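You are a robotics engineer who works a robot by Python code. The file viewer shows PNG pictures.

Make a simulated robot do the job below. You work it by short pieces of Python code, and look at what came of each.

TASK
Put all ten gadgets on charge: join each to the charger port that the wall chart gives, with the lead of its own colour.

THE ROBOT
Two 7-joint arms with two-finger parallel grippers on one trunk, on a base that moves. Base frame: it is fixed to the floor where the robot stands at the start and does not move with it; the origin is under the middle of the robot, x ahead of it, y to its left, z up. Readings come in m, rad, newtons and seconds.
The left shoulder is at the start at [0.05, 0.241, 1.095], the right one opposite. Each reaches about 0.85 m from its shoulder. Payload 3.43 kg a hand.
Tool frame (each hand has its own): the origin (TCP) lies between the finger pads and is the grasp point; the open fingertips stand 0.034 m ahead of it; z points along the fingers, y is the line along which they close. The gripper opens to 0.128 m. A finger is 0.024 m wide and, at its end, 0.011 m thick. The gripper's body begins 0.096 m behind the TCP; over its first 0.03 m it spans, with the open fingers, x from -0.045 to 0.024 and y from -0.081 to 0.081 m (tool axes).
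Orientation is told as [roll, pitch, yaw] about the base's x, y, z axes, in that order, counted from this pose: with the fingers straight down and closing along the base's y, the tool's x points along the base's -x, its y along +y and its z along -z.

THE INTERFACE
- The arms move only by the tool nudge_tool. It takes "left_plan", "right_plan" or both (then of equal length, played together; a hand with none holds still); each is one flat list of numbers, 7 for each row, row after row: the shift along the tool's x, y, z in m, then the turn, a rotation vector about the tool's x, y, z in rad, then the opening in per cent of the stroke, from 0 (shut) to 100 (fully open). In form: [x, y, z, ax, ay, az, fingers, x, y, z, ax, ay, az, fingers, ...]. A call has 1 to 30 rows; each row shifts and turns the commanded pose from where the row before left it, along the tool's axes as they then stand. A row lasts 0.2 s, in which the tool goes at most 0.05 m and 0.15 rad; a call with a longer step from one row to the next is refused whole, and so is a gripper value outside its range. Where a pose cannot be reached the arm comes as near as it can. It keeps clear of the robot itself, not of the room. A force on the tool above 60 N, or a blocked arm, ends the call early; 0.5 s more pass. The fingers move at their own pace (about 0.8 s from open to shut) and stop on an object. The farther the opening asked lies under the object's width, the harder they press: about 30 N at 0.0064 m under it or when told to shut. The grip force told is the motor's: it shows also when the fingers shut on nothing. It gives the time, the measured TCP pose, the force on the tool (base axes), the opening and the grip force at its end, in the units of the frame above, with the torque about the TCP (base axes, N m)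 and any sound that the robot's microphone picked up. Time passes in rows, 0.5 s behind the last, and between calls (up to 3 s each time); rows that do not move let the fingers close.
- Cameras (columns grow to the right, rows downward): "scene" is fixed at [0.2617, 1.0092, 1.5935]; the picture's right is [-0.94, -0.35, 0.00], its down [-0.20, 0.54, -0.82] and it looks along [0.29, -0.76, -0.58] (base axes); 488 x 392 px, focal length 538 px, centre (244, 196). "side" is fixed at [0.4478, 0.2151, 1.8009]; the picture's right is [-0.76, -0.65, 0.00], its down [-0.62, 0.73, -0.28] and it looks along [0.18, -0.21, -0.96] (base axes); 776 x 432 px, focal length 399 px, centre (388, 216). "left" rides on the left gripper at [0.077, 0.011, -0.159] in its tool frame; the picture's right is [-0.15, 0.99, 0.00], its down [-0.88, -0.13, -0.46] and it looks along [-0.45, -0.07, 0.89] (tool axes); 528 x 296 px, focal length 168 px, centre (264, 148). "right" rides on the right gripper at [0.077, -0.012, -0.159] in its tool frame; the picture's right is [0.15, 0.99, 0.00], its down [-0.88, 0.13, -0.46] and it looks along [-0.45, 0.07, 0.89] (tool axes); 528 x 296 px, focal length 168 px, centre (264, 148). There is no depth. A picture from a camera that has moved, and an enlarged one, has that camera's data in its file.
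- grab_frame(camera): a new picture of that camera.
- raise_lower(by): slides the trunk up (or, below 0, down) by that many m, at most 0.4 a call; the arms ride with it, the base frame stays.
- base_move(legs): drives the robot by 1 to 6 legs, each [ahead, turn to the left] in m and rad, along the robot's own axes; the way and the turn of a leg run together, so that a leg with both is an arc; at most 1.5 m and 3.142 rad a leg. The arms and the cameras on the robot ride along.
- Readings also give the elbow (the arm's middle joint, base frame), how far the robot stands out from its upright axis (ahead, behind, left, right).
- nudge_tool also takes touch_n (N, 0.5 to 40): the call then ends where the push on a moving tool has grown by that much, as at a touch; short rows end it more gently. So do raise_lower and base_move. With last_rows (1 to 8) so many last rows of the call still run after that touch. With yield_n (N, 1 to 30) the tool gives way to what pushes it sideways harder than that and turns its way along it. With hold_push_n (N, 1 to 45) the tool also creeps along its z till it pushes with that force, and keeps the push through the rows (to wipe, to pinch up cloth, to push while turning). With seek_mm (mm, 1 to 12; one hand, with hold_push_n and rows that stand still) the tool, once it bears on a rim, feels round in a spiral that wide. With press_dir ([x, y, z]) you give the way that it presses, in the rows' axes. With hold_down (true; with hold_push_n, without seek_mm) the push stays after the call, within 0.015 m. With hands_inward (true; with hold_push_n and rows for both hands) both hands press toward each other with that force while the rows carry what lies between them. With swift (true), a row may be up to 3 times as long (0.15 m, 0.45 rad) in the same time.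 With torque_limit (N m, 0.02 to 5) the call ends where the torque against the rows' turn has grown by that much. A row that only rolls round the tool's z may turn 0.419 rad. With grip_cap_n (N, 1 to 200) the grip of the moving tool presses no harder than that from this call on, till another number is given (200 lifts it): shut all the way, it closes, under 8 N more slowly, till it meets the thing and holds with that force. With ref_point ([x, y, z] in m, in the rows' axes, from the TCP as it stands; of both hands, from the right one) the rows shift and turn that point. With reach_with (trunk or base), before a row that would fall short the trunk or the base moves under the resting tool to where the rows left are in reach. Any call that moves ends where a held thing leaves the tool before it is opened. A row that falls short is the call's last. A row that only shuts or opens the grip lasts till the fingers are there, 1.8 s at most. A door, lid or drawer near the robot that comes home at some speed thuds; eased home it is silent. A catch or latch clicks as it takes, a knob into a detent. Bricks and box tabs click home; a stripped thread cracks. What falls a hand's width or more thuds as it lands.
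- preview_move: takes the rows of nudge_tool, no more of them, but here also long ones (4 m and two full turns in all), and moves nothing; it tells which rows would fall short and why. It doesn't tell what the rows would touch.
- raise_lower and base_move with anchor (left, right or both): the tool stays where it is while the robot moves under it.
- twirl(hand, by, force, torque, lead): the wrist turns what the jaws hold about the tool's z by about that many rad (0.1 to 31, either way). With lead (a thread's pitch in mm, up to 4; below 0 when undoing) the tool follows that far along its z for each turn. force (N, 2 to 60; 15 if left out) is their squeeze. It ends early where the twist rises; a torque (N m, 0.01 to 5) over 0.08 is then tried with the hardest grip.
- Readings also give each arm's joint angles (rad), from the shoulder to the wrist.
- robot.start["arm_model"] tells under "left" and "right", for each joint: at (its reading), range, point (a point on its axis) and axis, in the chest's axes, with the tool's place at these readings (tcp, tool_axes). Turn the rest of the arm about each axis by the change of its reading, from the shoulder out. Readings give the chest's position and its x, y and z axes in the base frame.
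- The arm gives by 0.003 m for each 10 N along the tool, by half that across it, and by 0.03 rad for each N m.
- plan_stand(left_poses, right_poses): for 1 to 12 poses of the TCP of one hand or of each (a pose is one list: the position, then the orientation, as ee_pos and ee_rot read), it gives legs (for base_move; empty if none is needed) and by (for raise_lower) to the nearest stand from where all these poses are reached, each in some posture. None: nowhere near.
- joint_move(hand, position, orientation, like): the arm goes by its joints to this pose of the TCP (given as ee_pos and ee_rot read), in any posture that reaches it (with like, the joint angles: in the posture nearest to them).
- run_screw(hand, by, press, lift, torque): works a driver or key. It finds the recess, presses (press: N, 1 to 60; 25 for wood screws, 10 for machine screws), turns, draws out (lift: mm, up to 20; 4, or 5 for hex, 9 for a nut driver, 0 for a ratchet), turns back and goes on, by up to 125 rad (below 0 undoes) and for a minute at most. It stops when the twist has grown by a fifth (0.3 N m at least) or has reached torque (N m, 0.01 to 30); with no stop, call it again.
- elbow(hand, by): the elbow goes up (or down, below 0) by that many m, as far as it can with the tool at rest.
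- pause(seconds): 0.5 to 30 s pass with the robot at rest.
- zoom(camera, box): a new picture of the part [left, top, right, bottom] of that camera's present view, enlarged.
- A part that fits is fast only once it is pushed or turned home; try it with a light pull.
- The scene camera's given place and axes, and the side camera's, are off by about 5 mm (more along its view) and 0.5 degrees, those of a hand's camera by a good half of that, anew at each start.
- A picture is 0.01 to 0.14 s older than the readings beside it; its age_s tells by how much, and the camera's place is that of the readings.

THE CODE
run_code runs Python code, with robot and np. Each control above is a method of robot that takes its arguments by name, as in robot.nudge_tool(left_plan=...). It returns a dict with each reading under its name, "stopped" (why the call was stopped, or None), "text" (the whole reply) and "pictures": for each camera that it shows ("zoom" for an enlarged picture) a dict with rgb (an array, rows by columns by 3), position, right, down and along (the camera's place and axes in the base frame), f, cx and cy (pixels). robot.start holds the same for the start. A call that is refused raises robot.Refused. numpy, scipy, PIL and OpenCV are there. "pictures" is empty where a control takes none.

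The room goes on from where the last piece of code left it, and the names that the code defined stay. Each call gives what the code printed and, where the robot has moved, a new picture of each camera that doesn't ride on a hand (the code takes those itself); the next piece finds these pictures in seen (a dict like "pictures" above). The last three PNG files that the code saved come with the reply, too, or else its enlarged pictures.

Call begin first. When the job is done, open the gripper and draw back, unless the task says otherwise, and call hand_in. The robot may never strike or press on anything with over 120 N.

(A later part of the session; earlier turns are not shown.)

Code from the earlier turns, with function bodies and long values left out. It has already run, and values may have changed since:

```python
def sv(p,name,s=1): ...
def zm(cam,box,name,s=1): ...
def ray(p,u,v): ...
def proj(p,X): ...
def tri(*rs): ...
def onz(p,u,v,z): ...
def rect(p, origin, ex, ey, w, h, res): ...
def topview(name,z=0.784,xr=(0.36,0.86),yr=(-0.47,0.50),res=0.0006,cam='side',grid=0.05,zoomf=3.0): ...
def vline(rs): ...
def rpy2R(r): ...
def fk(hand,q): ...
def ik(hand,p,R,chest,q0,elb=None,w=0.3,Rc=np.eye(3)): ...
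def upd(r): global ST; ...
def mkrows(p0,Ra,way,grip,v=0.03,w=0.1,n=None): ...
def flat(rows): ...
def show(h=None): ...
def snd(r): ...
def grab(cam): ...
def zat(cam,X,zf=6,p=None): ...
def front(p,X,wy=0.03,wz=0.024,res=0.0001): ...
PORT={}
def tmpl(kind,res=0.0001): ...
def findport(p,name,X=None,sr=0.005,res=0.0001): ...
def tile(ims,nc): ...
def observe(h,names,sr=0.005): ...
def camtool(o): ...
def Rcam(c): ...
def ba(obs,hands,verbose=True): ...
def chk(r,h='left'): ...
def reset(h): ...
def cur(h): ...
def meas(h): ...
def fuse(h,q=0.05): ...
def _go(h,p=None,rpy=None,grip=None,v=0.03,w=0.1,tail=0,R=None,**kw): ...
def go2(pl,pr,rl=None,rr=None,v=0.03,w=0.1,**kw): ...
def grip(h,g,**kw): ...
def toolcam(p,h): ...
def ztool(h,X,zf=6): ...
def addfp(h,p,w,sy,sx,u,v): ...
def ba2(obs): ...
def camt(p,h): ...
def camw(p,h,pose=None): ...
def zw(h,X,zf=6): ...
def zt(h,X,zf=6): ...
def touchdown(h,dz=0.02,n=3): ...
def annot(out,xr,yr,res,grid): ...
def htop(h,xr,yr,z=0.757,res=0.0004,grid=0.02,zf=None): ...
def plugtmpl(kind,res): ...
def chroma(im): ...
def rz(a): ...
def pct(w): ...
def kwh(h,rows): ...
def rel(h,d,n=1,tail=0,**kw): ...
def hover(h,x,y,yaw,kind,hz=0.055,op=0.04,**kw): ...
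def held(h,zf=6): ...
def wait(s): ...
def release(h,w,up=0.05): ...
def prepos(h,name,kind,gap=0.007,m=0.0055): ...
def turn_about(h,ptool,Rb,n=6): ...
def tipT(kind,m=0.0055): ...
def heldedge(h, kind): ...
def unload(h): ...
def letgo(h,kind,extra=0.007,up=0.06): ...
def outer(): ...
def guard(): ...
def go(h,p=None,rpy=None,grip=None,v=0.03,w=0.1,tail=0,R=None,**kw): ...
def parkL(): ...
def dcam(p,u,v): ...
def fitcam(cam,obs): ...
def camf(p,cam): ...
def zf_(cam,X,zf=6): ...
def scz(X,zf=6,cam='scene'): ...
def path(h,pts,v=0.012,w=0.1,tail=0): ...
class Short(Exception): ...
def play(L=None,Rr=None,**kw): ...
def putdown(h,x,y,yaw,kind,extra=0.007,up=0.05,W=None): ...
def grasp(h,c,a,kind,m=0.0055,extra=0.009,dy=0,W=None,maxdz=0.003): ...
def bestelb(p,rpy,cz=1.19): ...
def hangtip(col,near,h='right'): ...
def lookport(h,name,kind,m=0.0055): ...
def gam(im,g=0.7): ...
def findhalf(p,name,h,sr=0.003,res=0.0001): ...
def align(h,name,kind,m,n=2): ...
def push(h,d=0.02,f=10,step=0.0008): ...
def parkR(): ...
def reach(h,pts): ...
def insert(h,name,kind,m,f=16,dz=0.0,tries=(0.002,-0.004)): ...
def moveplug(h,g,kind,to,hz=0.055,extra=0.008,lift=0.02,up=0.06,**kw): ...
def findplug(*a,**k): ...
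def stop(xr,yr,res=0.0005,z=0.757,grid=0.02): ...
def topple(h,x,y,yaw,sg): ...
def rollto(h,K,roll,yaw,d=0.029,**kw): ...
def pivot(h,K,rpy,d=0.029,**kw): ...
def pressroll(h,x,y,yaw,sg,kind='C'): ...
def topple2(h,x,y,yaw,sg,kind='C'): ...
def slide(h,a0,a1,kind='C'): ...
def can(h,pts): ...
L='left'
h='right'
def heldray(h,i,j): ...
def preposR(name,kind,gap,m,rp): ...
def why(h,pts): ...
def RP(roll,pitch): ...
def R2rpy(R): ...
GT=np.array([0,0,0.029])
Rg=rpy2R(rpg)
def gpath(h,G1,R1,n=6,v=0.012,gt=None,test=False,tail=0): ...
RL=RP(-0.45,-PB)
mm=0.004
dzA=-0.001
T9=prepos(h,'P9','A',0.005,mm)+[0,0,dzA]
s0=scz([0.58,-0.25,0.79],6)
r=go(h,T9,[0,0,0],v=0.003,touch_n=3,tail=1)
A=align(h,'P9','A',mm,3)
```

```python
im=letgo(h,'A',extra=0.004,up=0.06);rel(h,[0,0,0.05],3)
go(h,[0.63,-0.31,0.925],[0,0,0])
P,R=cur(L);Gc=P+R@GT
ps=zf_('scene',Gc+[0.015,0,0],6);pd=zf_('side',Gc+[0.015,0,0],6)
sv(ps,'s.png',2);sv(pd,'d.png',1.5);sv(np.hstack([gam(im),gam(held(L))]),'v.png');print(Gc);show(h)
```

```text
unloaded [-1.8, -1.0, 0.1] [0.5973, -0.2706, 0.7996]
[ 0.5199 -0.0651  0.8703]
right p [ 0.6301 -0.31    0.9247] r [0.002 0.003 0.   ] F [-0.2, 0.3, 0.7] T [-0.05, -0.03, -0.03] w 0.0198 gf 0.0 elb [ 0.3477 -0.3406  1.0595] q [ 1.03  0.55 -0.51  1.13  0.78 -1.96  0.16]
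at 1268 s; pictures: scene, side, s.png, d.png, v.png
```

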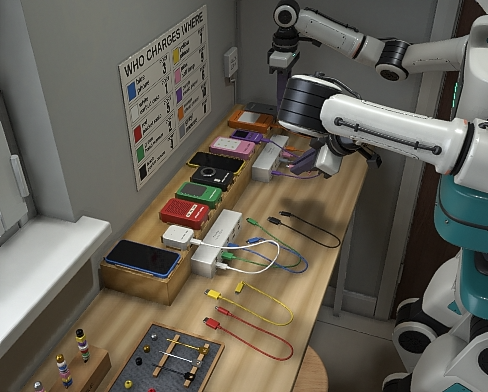

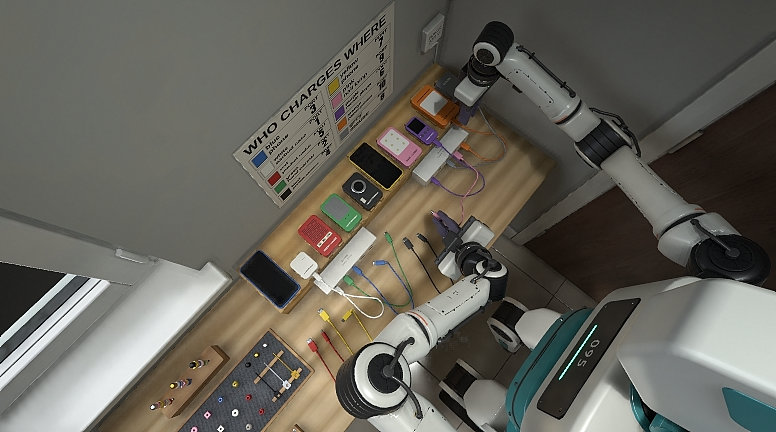

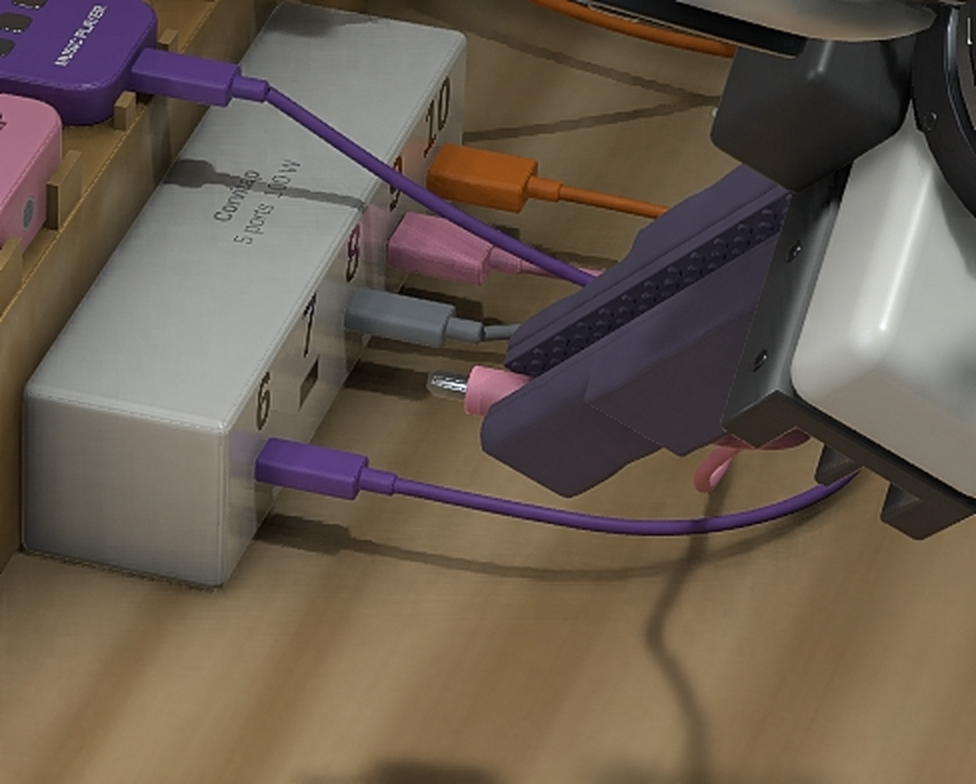

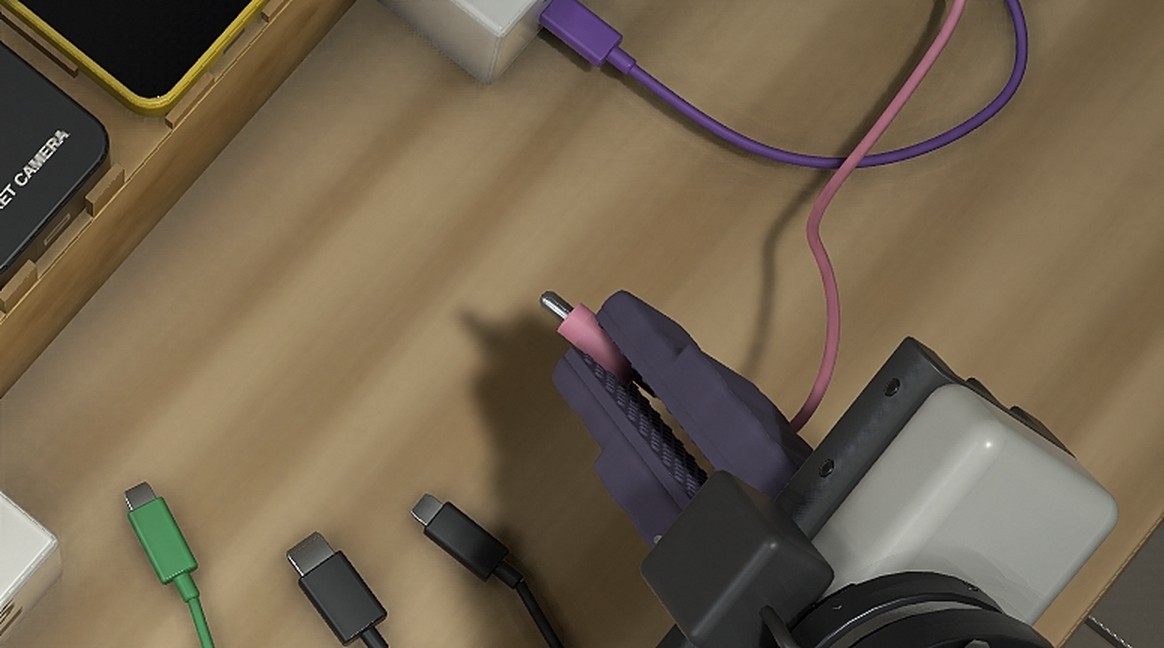

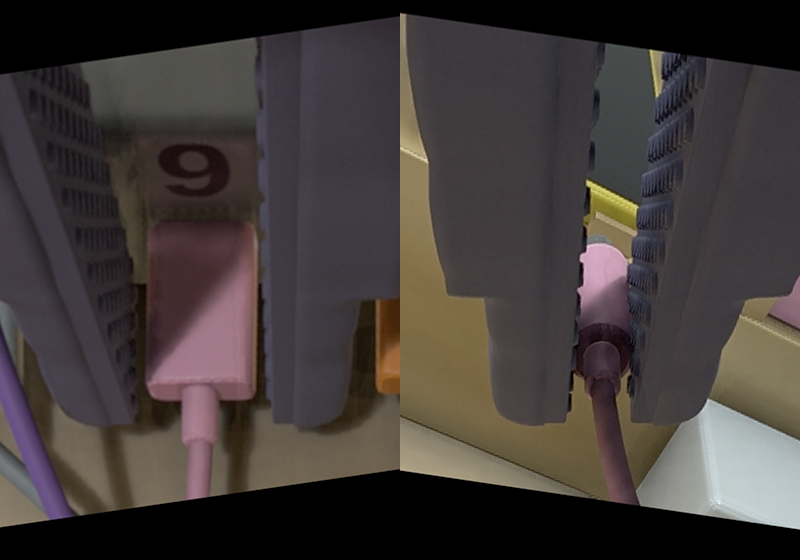

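```python
Xt,e1=tri(ray(ps,429/2,382/2),ray(pd,544/1.5,296/1.5));Xs,e2=tri(ray(ps,470/2,389/2),ray(pd,571/1.5,320/1.5));print(Xt,e1,Xs,e2,Xt-Gc,Xs-Gc)
dT=Rg.T@np.array([0,0,-1.]);TB=R.T@(Xt-P);print('tip tool',TB,'expected',GT+dT*0.028)
TB[1]=0
tgt=PORT['pink']-[0.012,0,0]
print(gpath(L,tgt+[0.03,0,0],RL,n=6,gt=TB,test=True))
assert gpath(L,tgt+[-0.03,0.01,0.015],RL,n=4,gt=TB)
assert gpath(L,tgt,RL,n=2,gt=TB,v=0.005,tail=2)
X=PORT['pink']-[0.008,0,0]
ps=zf_('scene',X,6);pd=zf_('side',X,6);pl=zw(L,X,6)
sv(ps,'s.png',2);sv(pd,'d.png',1.5);sv(gam(pl['rgb']),'hh.png',2);show(L)
```

```text
[ 0.5476 -0.0648  0.8701] [0.0001373384156526822, 0.00013733841565268098] [ 0.5381 -0.0639  0.871 ] [0.00028183442455671467, 0.0002818344245568597] [ 0.0277  0.0003 -0.0002] [0.0182 0.0012 0.0007]
tip tool [-0.022   0.0003  0.0458] expected [-0.0223 -0.      0.0459]
reach True
True
left p [ 0.6131 -0.1491  0.8526] r [-0.549 -0.575  0.321] F [0.9, 0.0, 0.5] T [-0.03, -0.01, -0.01] w 0.0086 gf 29.9 elb [0.4029 0.2027 1.14  ] q [ 1.46 -0.25 -2.01  1.14  0.8  -0.8   2.06]
at 1273 s; pictures: scene, side, s.png, d.png, hh.png
```

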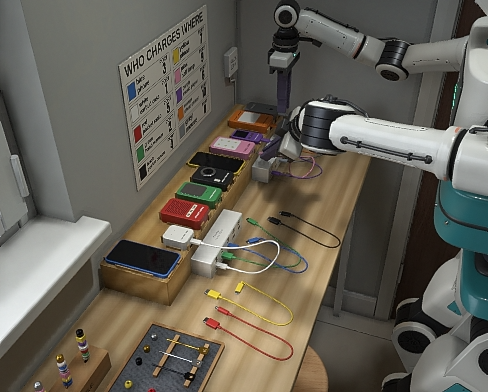

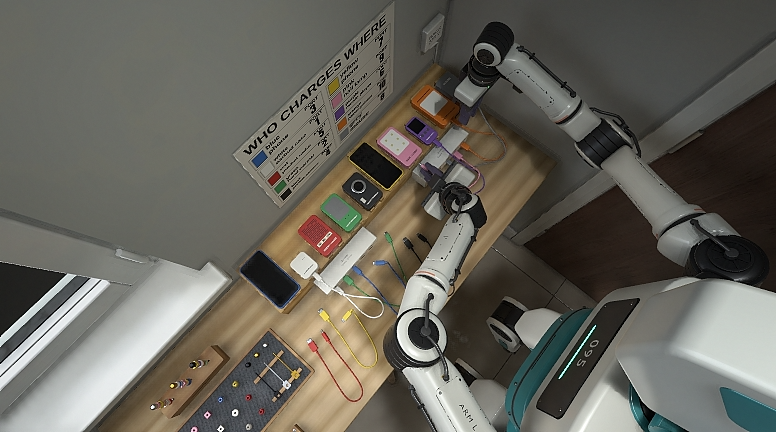

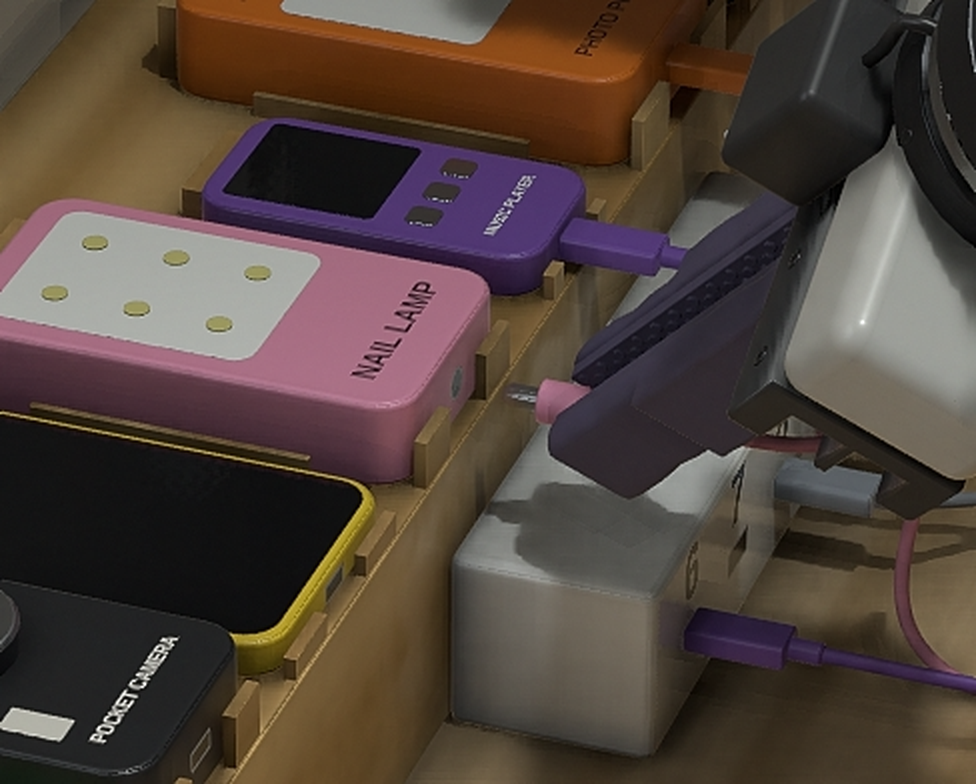

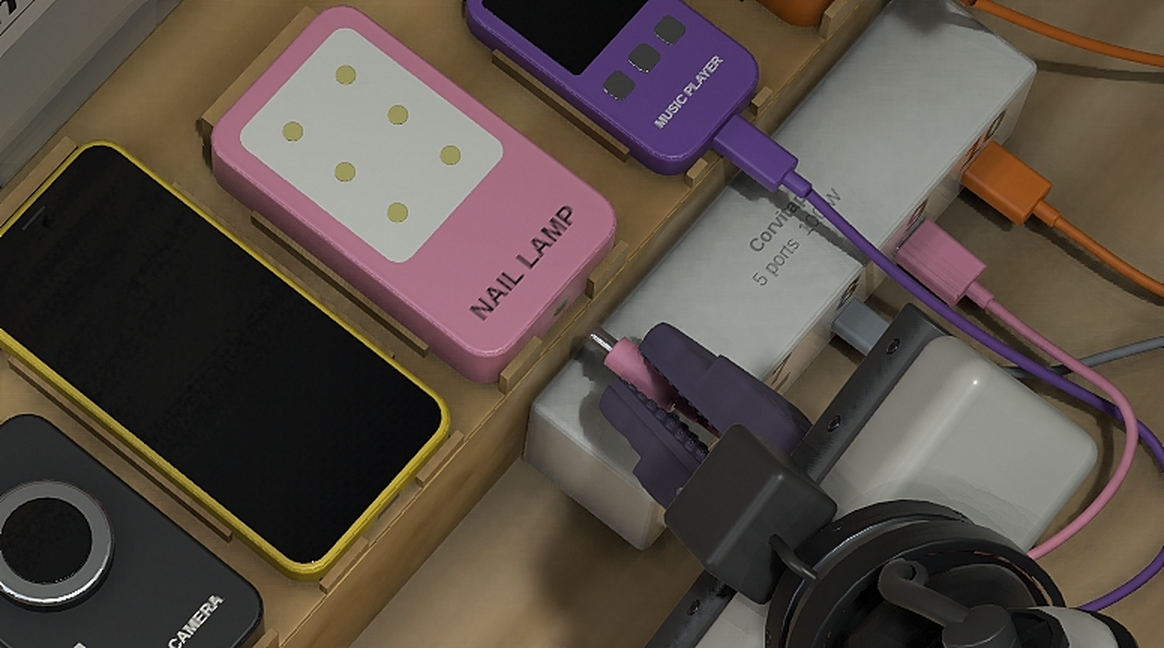

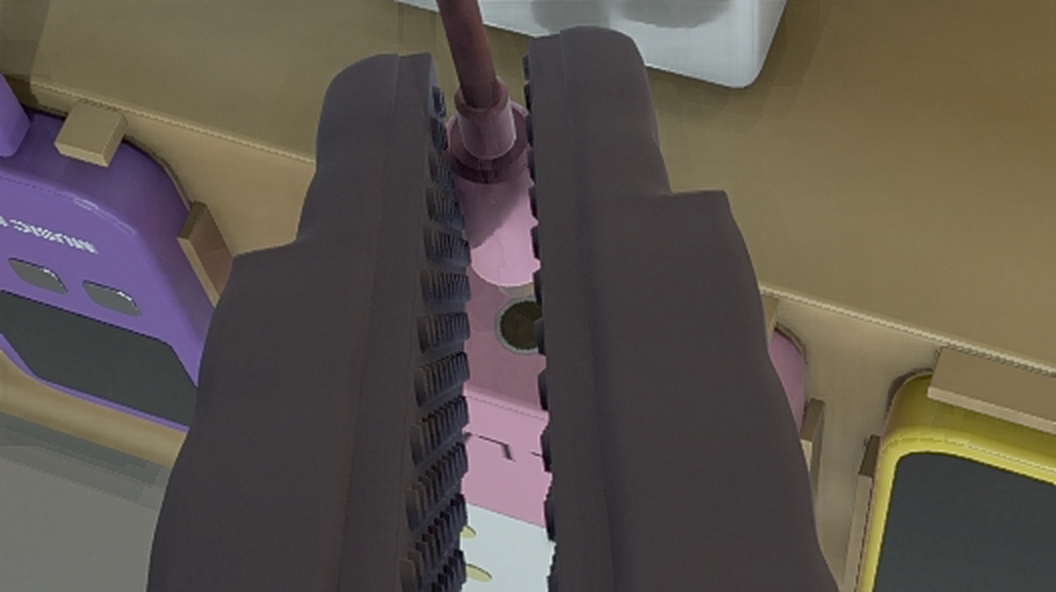

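```python
Xt,e1=tri(ray(ps,506/2,392/2),ray(pd,591/1.5,333/1.5));Xk,e2=tri(ray(ps,458/2,382/2),ray(pd,562/1.5,307/1.5));print(Xt,e1,Xk,e2,'diff',Xk-Xt)
o,d=ray(pl,524/2,324/2);Xh=o+d*(0.6688-o[0])/d[0];P,R=cur(L);print('hand cam',Xh,Xh-(P+R@TB))
dd=(np.array(Xk-Xt)+(Xh-(P+R@TB)))/2;dd[0]=0.006;print(dd)
if np.abs(dd[1:]).max()<0.003:
    rel(L,dd,3,tail=2)
    ok=push(L,0.006+0.009+0.0055,16)
ps=zf_('scene',X,6);pd=zf_('side',X,6)
sv(ps,'s.png',2);sv(pd,'d.png',1.5);show(L)
```

```text
[ 0.6564 -0.1579  0.8321] [0.00022031117582453134, 0.00022031117582430593] [ 0.6682 -0.159   0.8317] [0.00016458560342163836, 0.00016458560342144337] diff [ 0.0117 -0.001  -0.0004]
hand cam [ 0.6688 -0.1603  0.8308] [ 0.0115 -0.0012 -0.0001]
[ 0.006  -0.0011 -0.0003]
  est off left [-0.0064  0.0002 -0.0001] [-0.0016  0.0053 -0.0021]
   heard: snap
push: went [ 0.0141  0.0002 -0.0001] F [-9.8, 5.2, 3.1] ['heard: snap'] no stop
left p [ 0.6323 -0.1498  0.8518] r [-0.545 -0.57   0.319] F [-9.8, 5.2, 3.1] T [0.08, 0.04, 0.08] w 0.0086 gf 30.3 elb [0.3997 0.1937 1.137 ] q [ 1.44 -0.27 -2.    1.02  0.87 -0.75  1.94]
at 1280 s; pictures: scene, side, s.png, d.png
```

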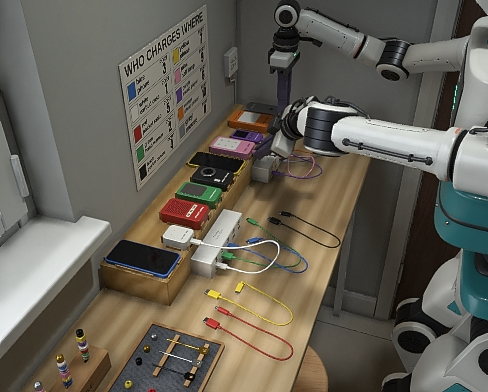

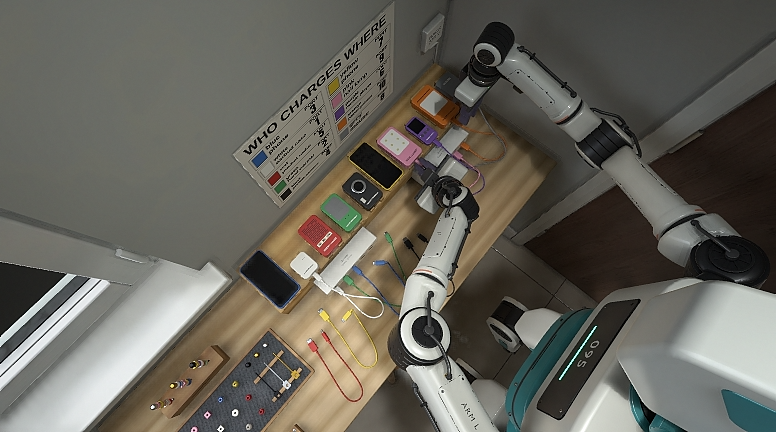

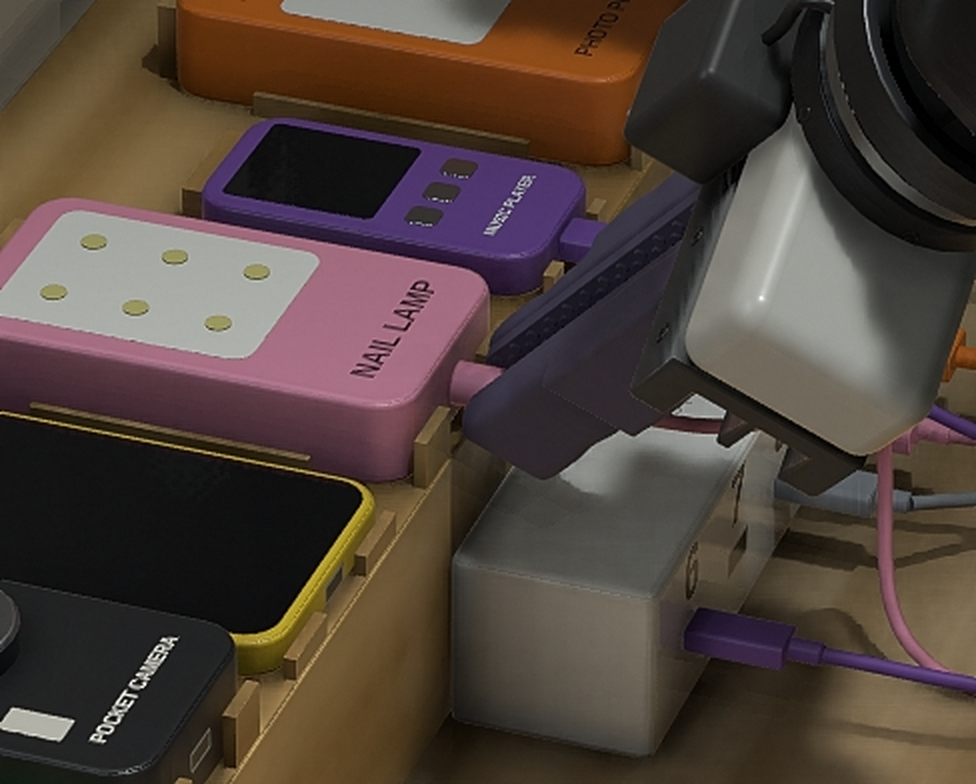

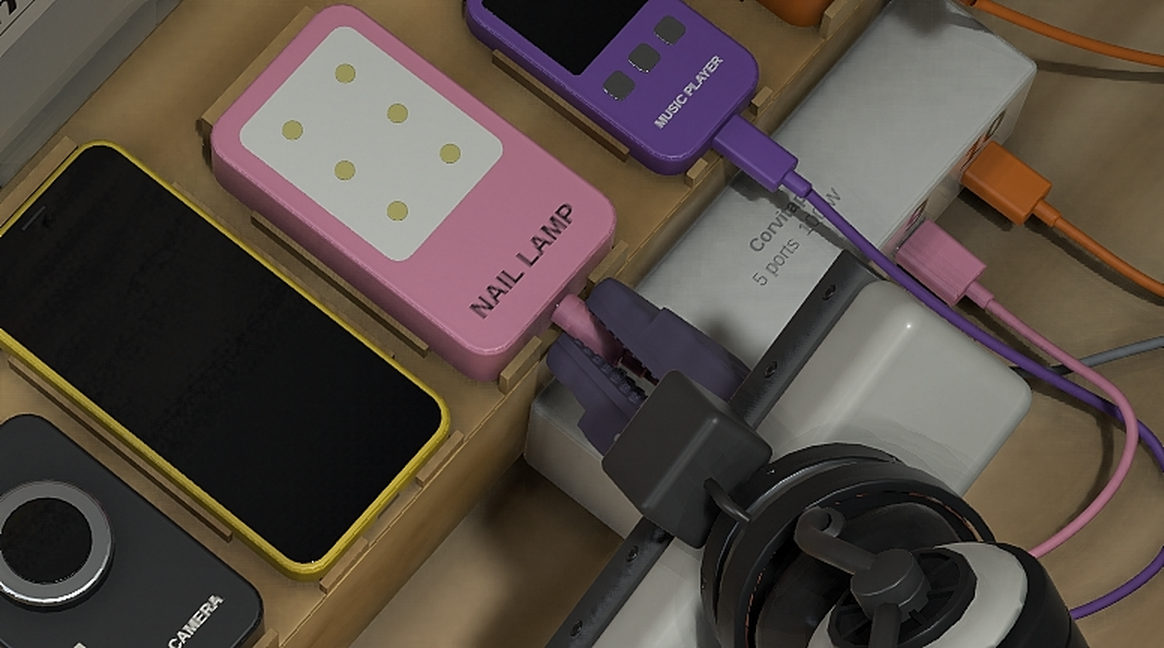

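```python
unload(L);grip(L,pct(0.017))
R=cur(L)[1];rel(L,-R[:,2]*0.02,4);rel(L,-R[:,2]*0.05+[0,0,0.01],4)
path(L,[([0.50,0.02,0.96],[-0.2,-0.3,0.1]),([0.45,0.22,0.98],[0,0,0])],v=0.025)
go(L,[0.50,0.30,0.93],[0,0,0])
sv(stop([0.37,0.70],[-0.44,0.0],0.0004),'top.png');sv(scz([0.56,-0.21,0.79],5),'s.png',2);show(L)
```

```text
unloaded [0.1, 0.2, 0.7] [0.6322, -0.1495, 0.8515]
left p [0.5001 0.3005 0.9299] r [ 0.002  0.    -0.003] F [-0.4, 0.3, -1.0] T [0.0, 0.03, 0.0] w 0.0173 gf 0.0 elb [0.3159 0.5271 1.2248] q [ 1.82  0.9  -1.94  1.88  1.66 -1.36  0.95]
at 1291 s; pictures: scene, side, top.png, s.png
```

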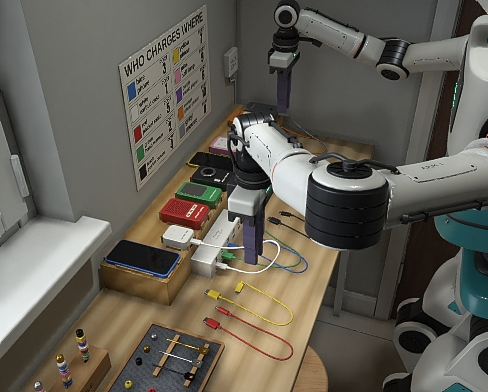

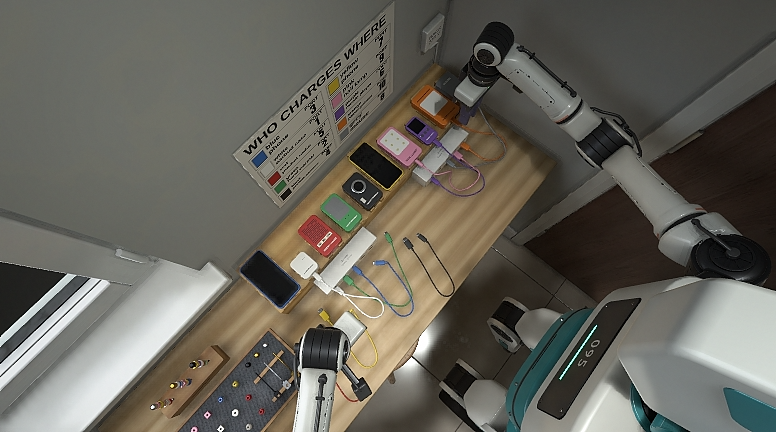

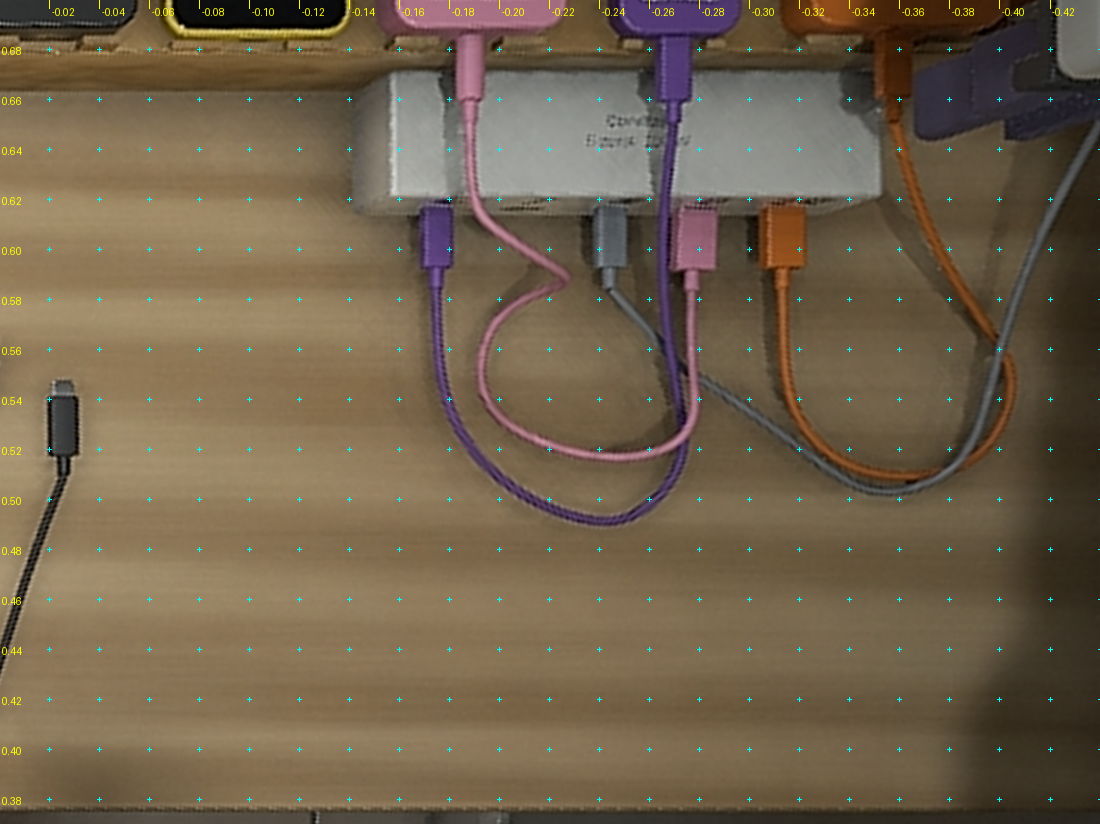

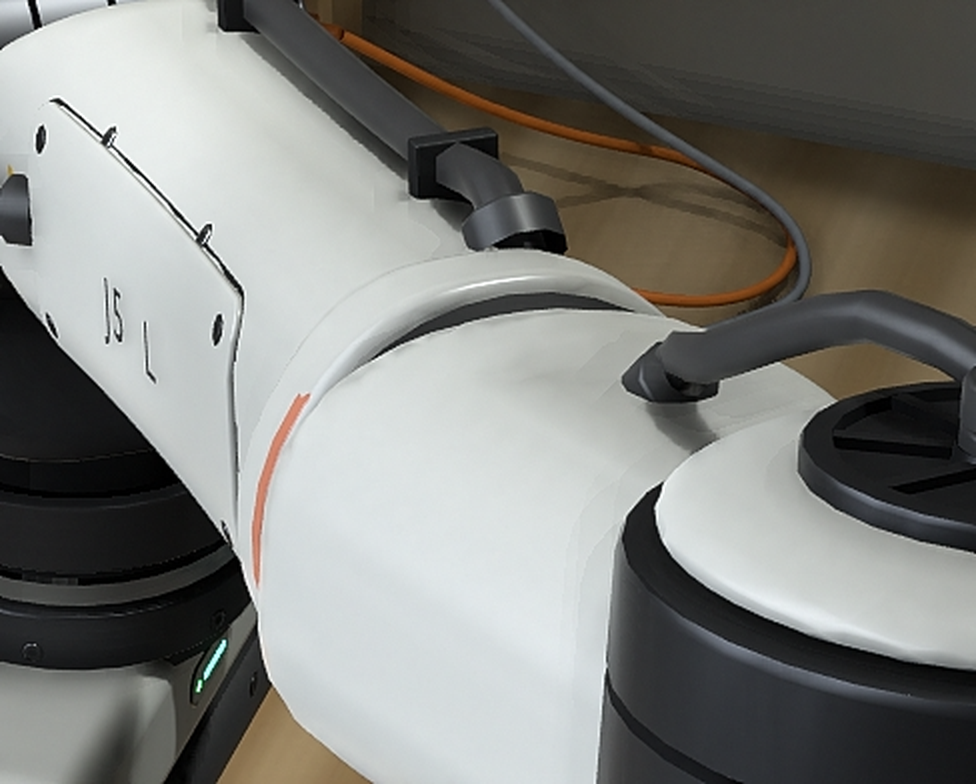

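```python
parkL()
go(h,[0.60,-0.245,0.915],[0,0,0],grip=pct(0.04))
ps=zf_('scene',[0.57,-0.21,0.79],6);ph=zw(h,[0.57,-0.2,0.79],3)
sv(ps,'s.png',2);sv(gam(ph['rgb']),'hh.png',2);show(h)
```

```text
right p [ 0.5995 -0.2461  0.9145] r [-0.003 -0.002 -0.001] F [0.0, -0.3, 0.3] T [0.03, 0.04, 0.0] w 0.0399 gf 0.0 elb [ 0.3371 -0.3428  1.039 ] q [ 0.94  0.56 -0.59  1.4   0.88 -1.99  0.41]
at 1296 s; pictures: scene, side, s.png, hh.png
```

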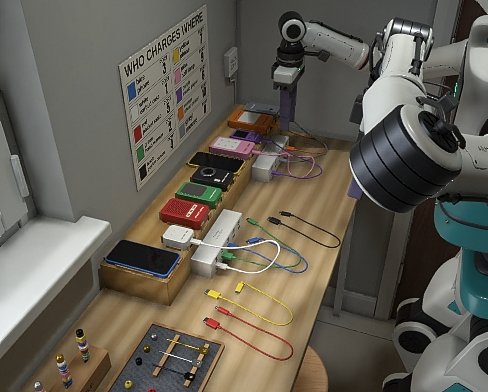

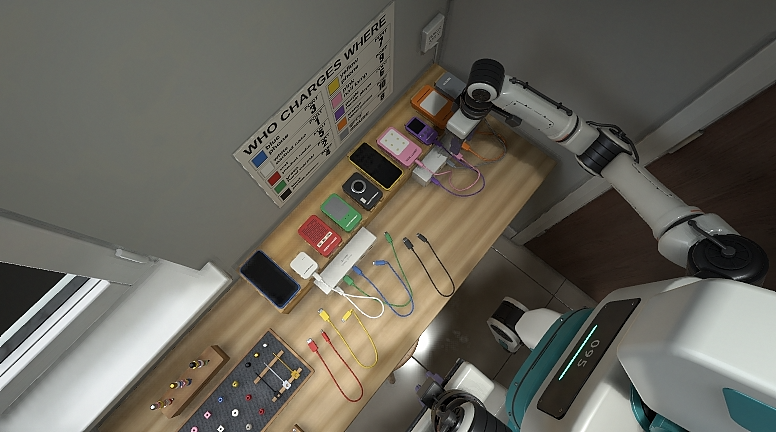

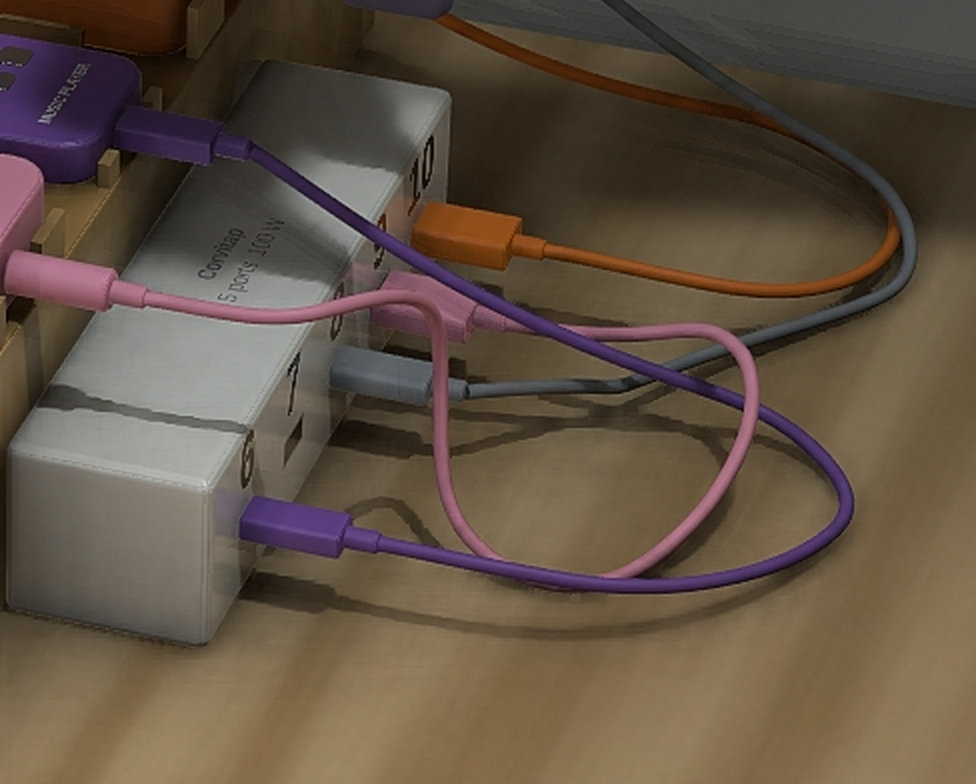

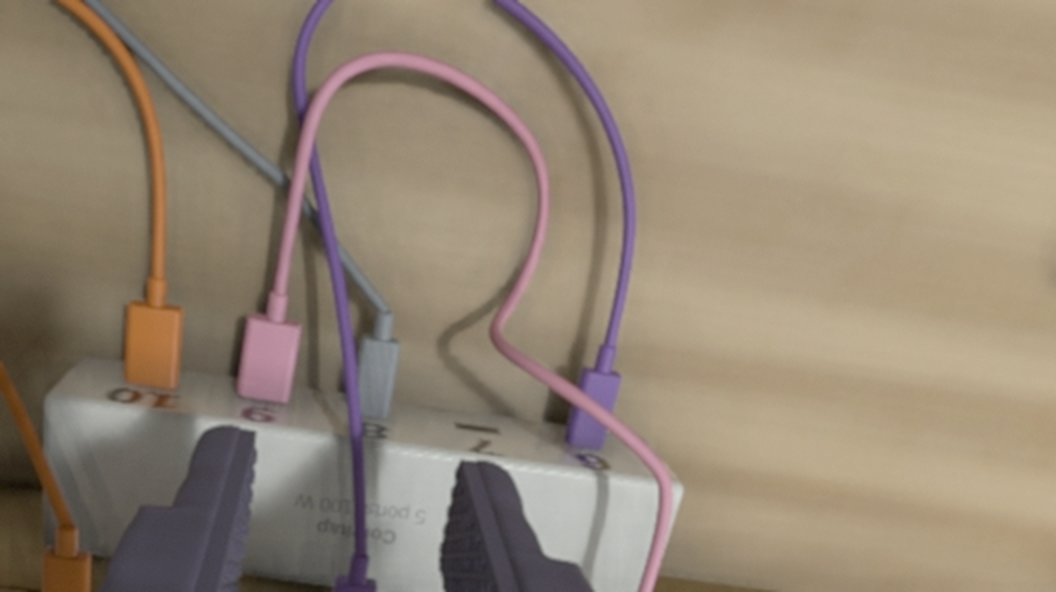

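```python
Xc,e=tri(ray(ps,428/2,302/2),ray(ph,497/2,333/2));print(Xc,e)
go(h,[0.594,-0.2265,0.875],[0,0,0],grip=0,v=0.012,tail=3)
r=go(h,[0.594,-0.2265,0.82],[0,0,0],v=0.004,touch_n=2);print(r['stopped'])
s0=scz([0.57,-0.21,0.79],6)
for p_ in([0.588,-0.195,0.82],[0.565,-0.165,0.82],[0.535,-0.145,0.82]):
    r=go(h,p_,[0,0,0],v=0.004,touch_n=2)
    if r['stopped']: break
wait(1)
sv(np.hstack([s0,scz([0.57,-0.21,0.79],6)]),'s.png',1.5);sv(gam(htop(h,[0.46,0.68],[-0.32,-0.08],res=0.0004,z=0.79)),'top.png');show(h)
```

```text
[ 0.5811 -0.2094  0.8108] [0.004101426881130658, 0.004101426881130686]
None
right p [ 0.5352 -0.1449  0.8203] r [-0.004  0.002  0.   ] F [1.3, -0.1, 0.7] T [0.0, 0.0, -0.01] w 0.0 gf 23.5 elb [ 0.3068 -0.3208  0.9871] q [ 0.73  0.5  -0.76  1.63  0.85 -1.85  0.72]
at 1312 s; pictures: scene, side, s.png, top.png
```

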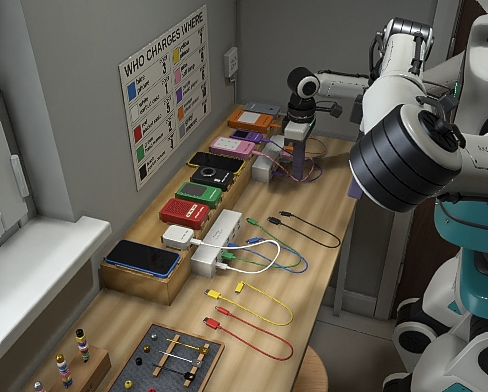

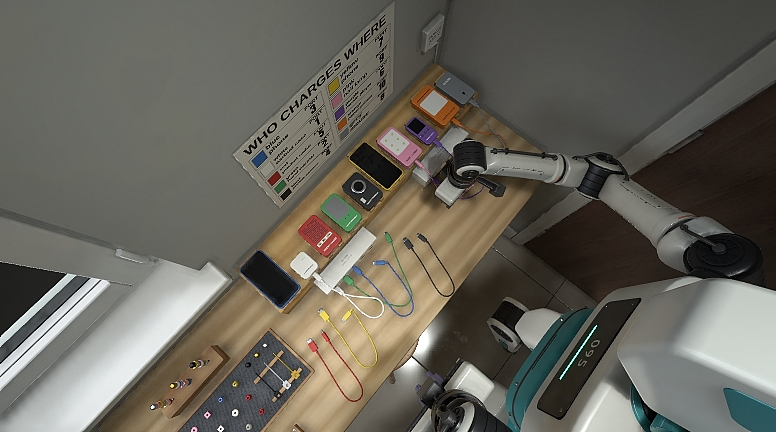

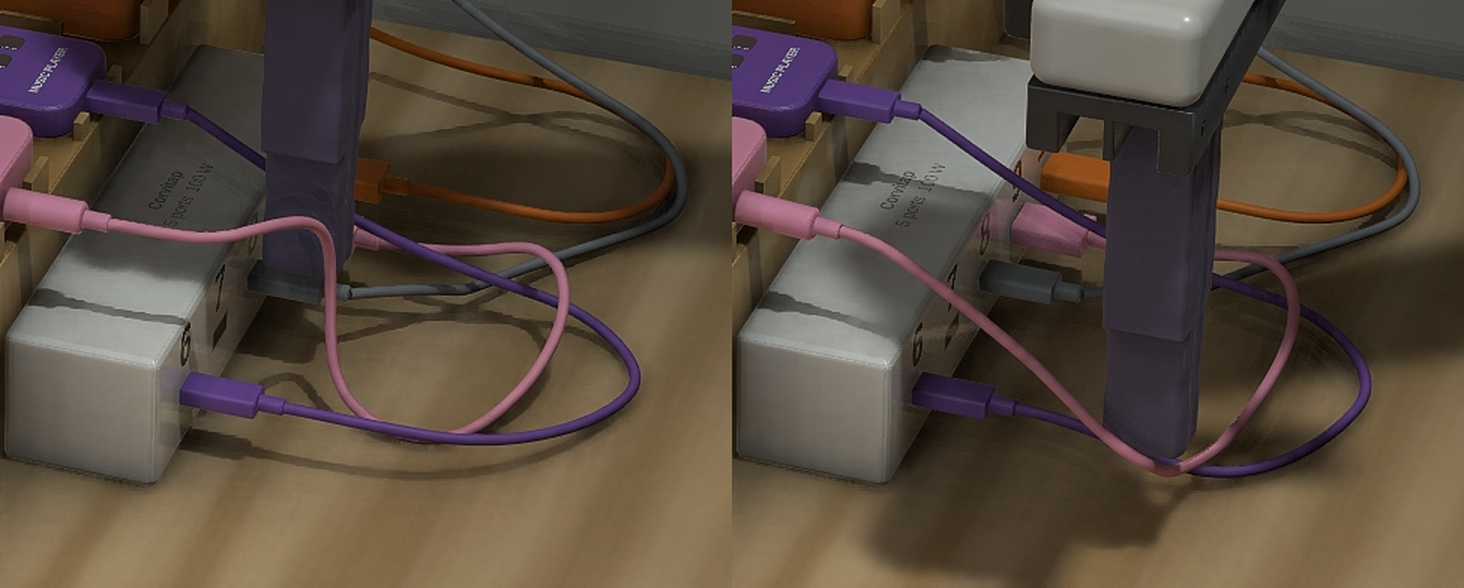

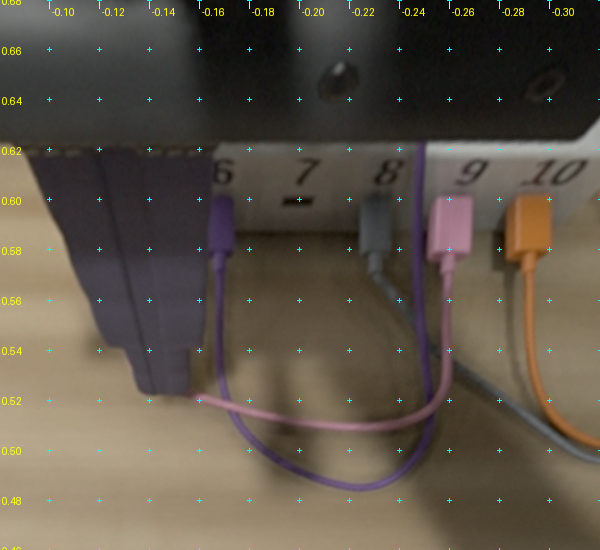

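```python
r=go(h,[0.526,-0.138,0.818],[0,0,0],v=0.003,touch_n=2);wait(4)
go(h,[0.545,-0.17,0.825],[0,0,0],v=0.004)
go(h,[0.555,-0.20,0.84],[0,0,0],v=0.005)
go(h,[0.57,-0.21,0.90],[0,0,0],v=0.01)
go(h,[0.60,-0.245,0.915],[0,0,0],grip=pct(0.04));wait(2)
ps=zf_('scene',[0.57,-0.21,0.79],6);ph=zw(h,[0.57,-0.2,0.79],3)
sv(ps,'s.png',2);sv(gam(ph['rgb']),'hh.png',2);show(h)
```

```text
right p [ 0.5983 -0.2453  0.9155] r [0. 0. 0.] F [0.0, 1.3, 1.3] T [0.0, -0.02, -0.01] w 0.0397 gf 0.1 elb [ 0.3337 -0.3537  1.0519] q [ 0.98  0.6  -0.67  1.39  0.96 -1.95  0.44]
at 1331 s; pictures: scene, side, s.png, hh.png
```

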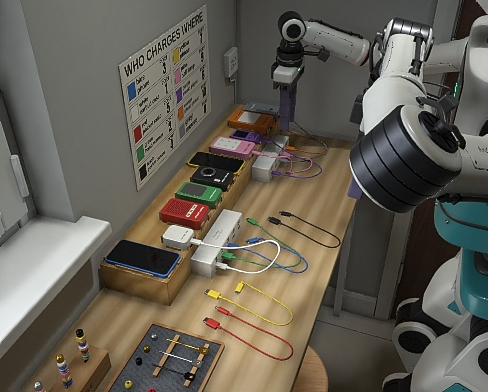

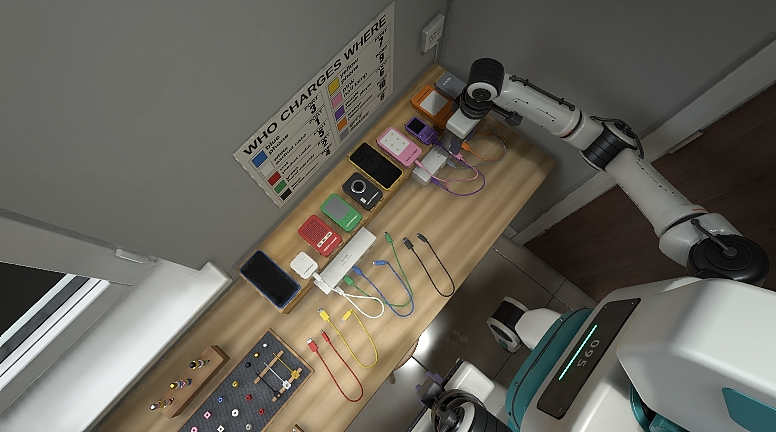

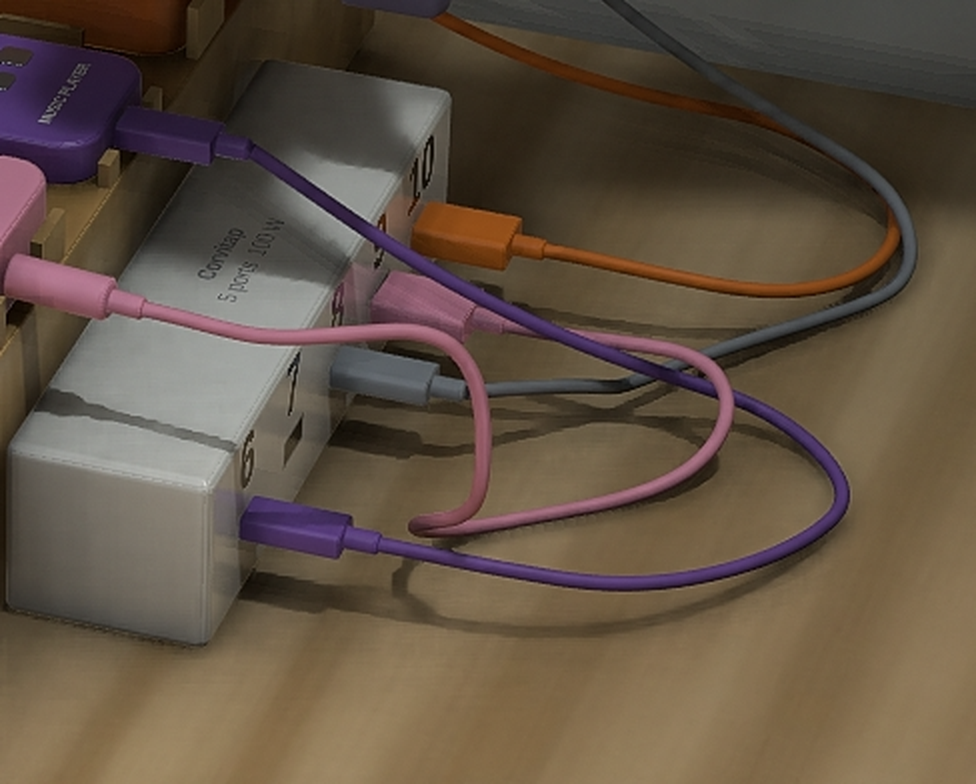

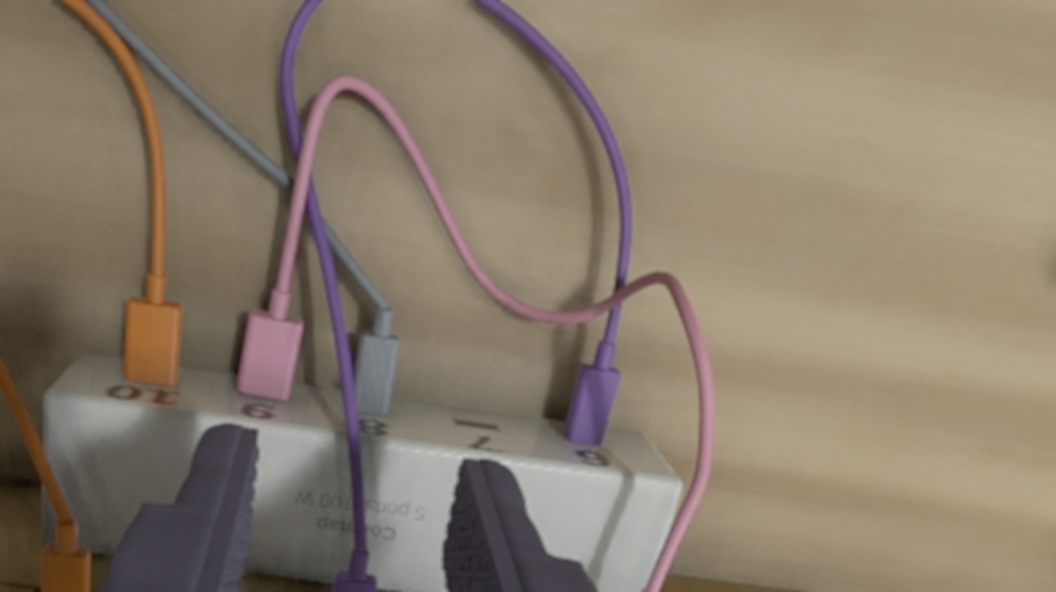

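```python
go(h,[0.62,-0.185,0.90],[0,0,0],grip=pct(0.07),tail=2)
X=PORT['pink']-[0.012,0,0]
a1=zw(h,X,6)['rgb'];a1=gam(rect(zw(h,X,6),[0.69,-0.135,0.8305],[0,-1,0],[-1,0,0],500,600,0.0001)[0])
go(h,[0.62,-0.27,0.91],[0,0,0],grip=pct(0.03),tail=1)
ps=zf_('scene',X,6);pd=zf_('side',X,6)
sv(a1,'hh.png');sv(ps['rgb'][130:260,170:330],'s.png',5);sv(pd['rgb'][140:290,310:480],'d.png',5)
```

```text
at 1336 s; pictures: scene, side, hh.png, s.png, d.png
```

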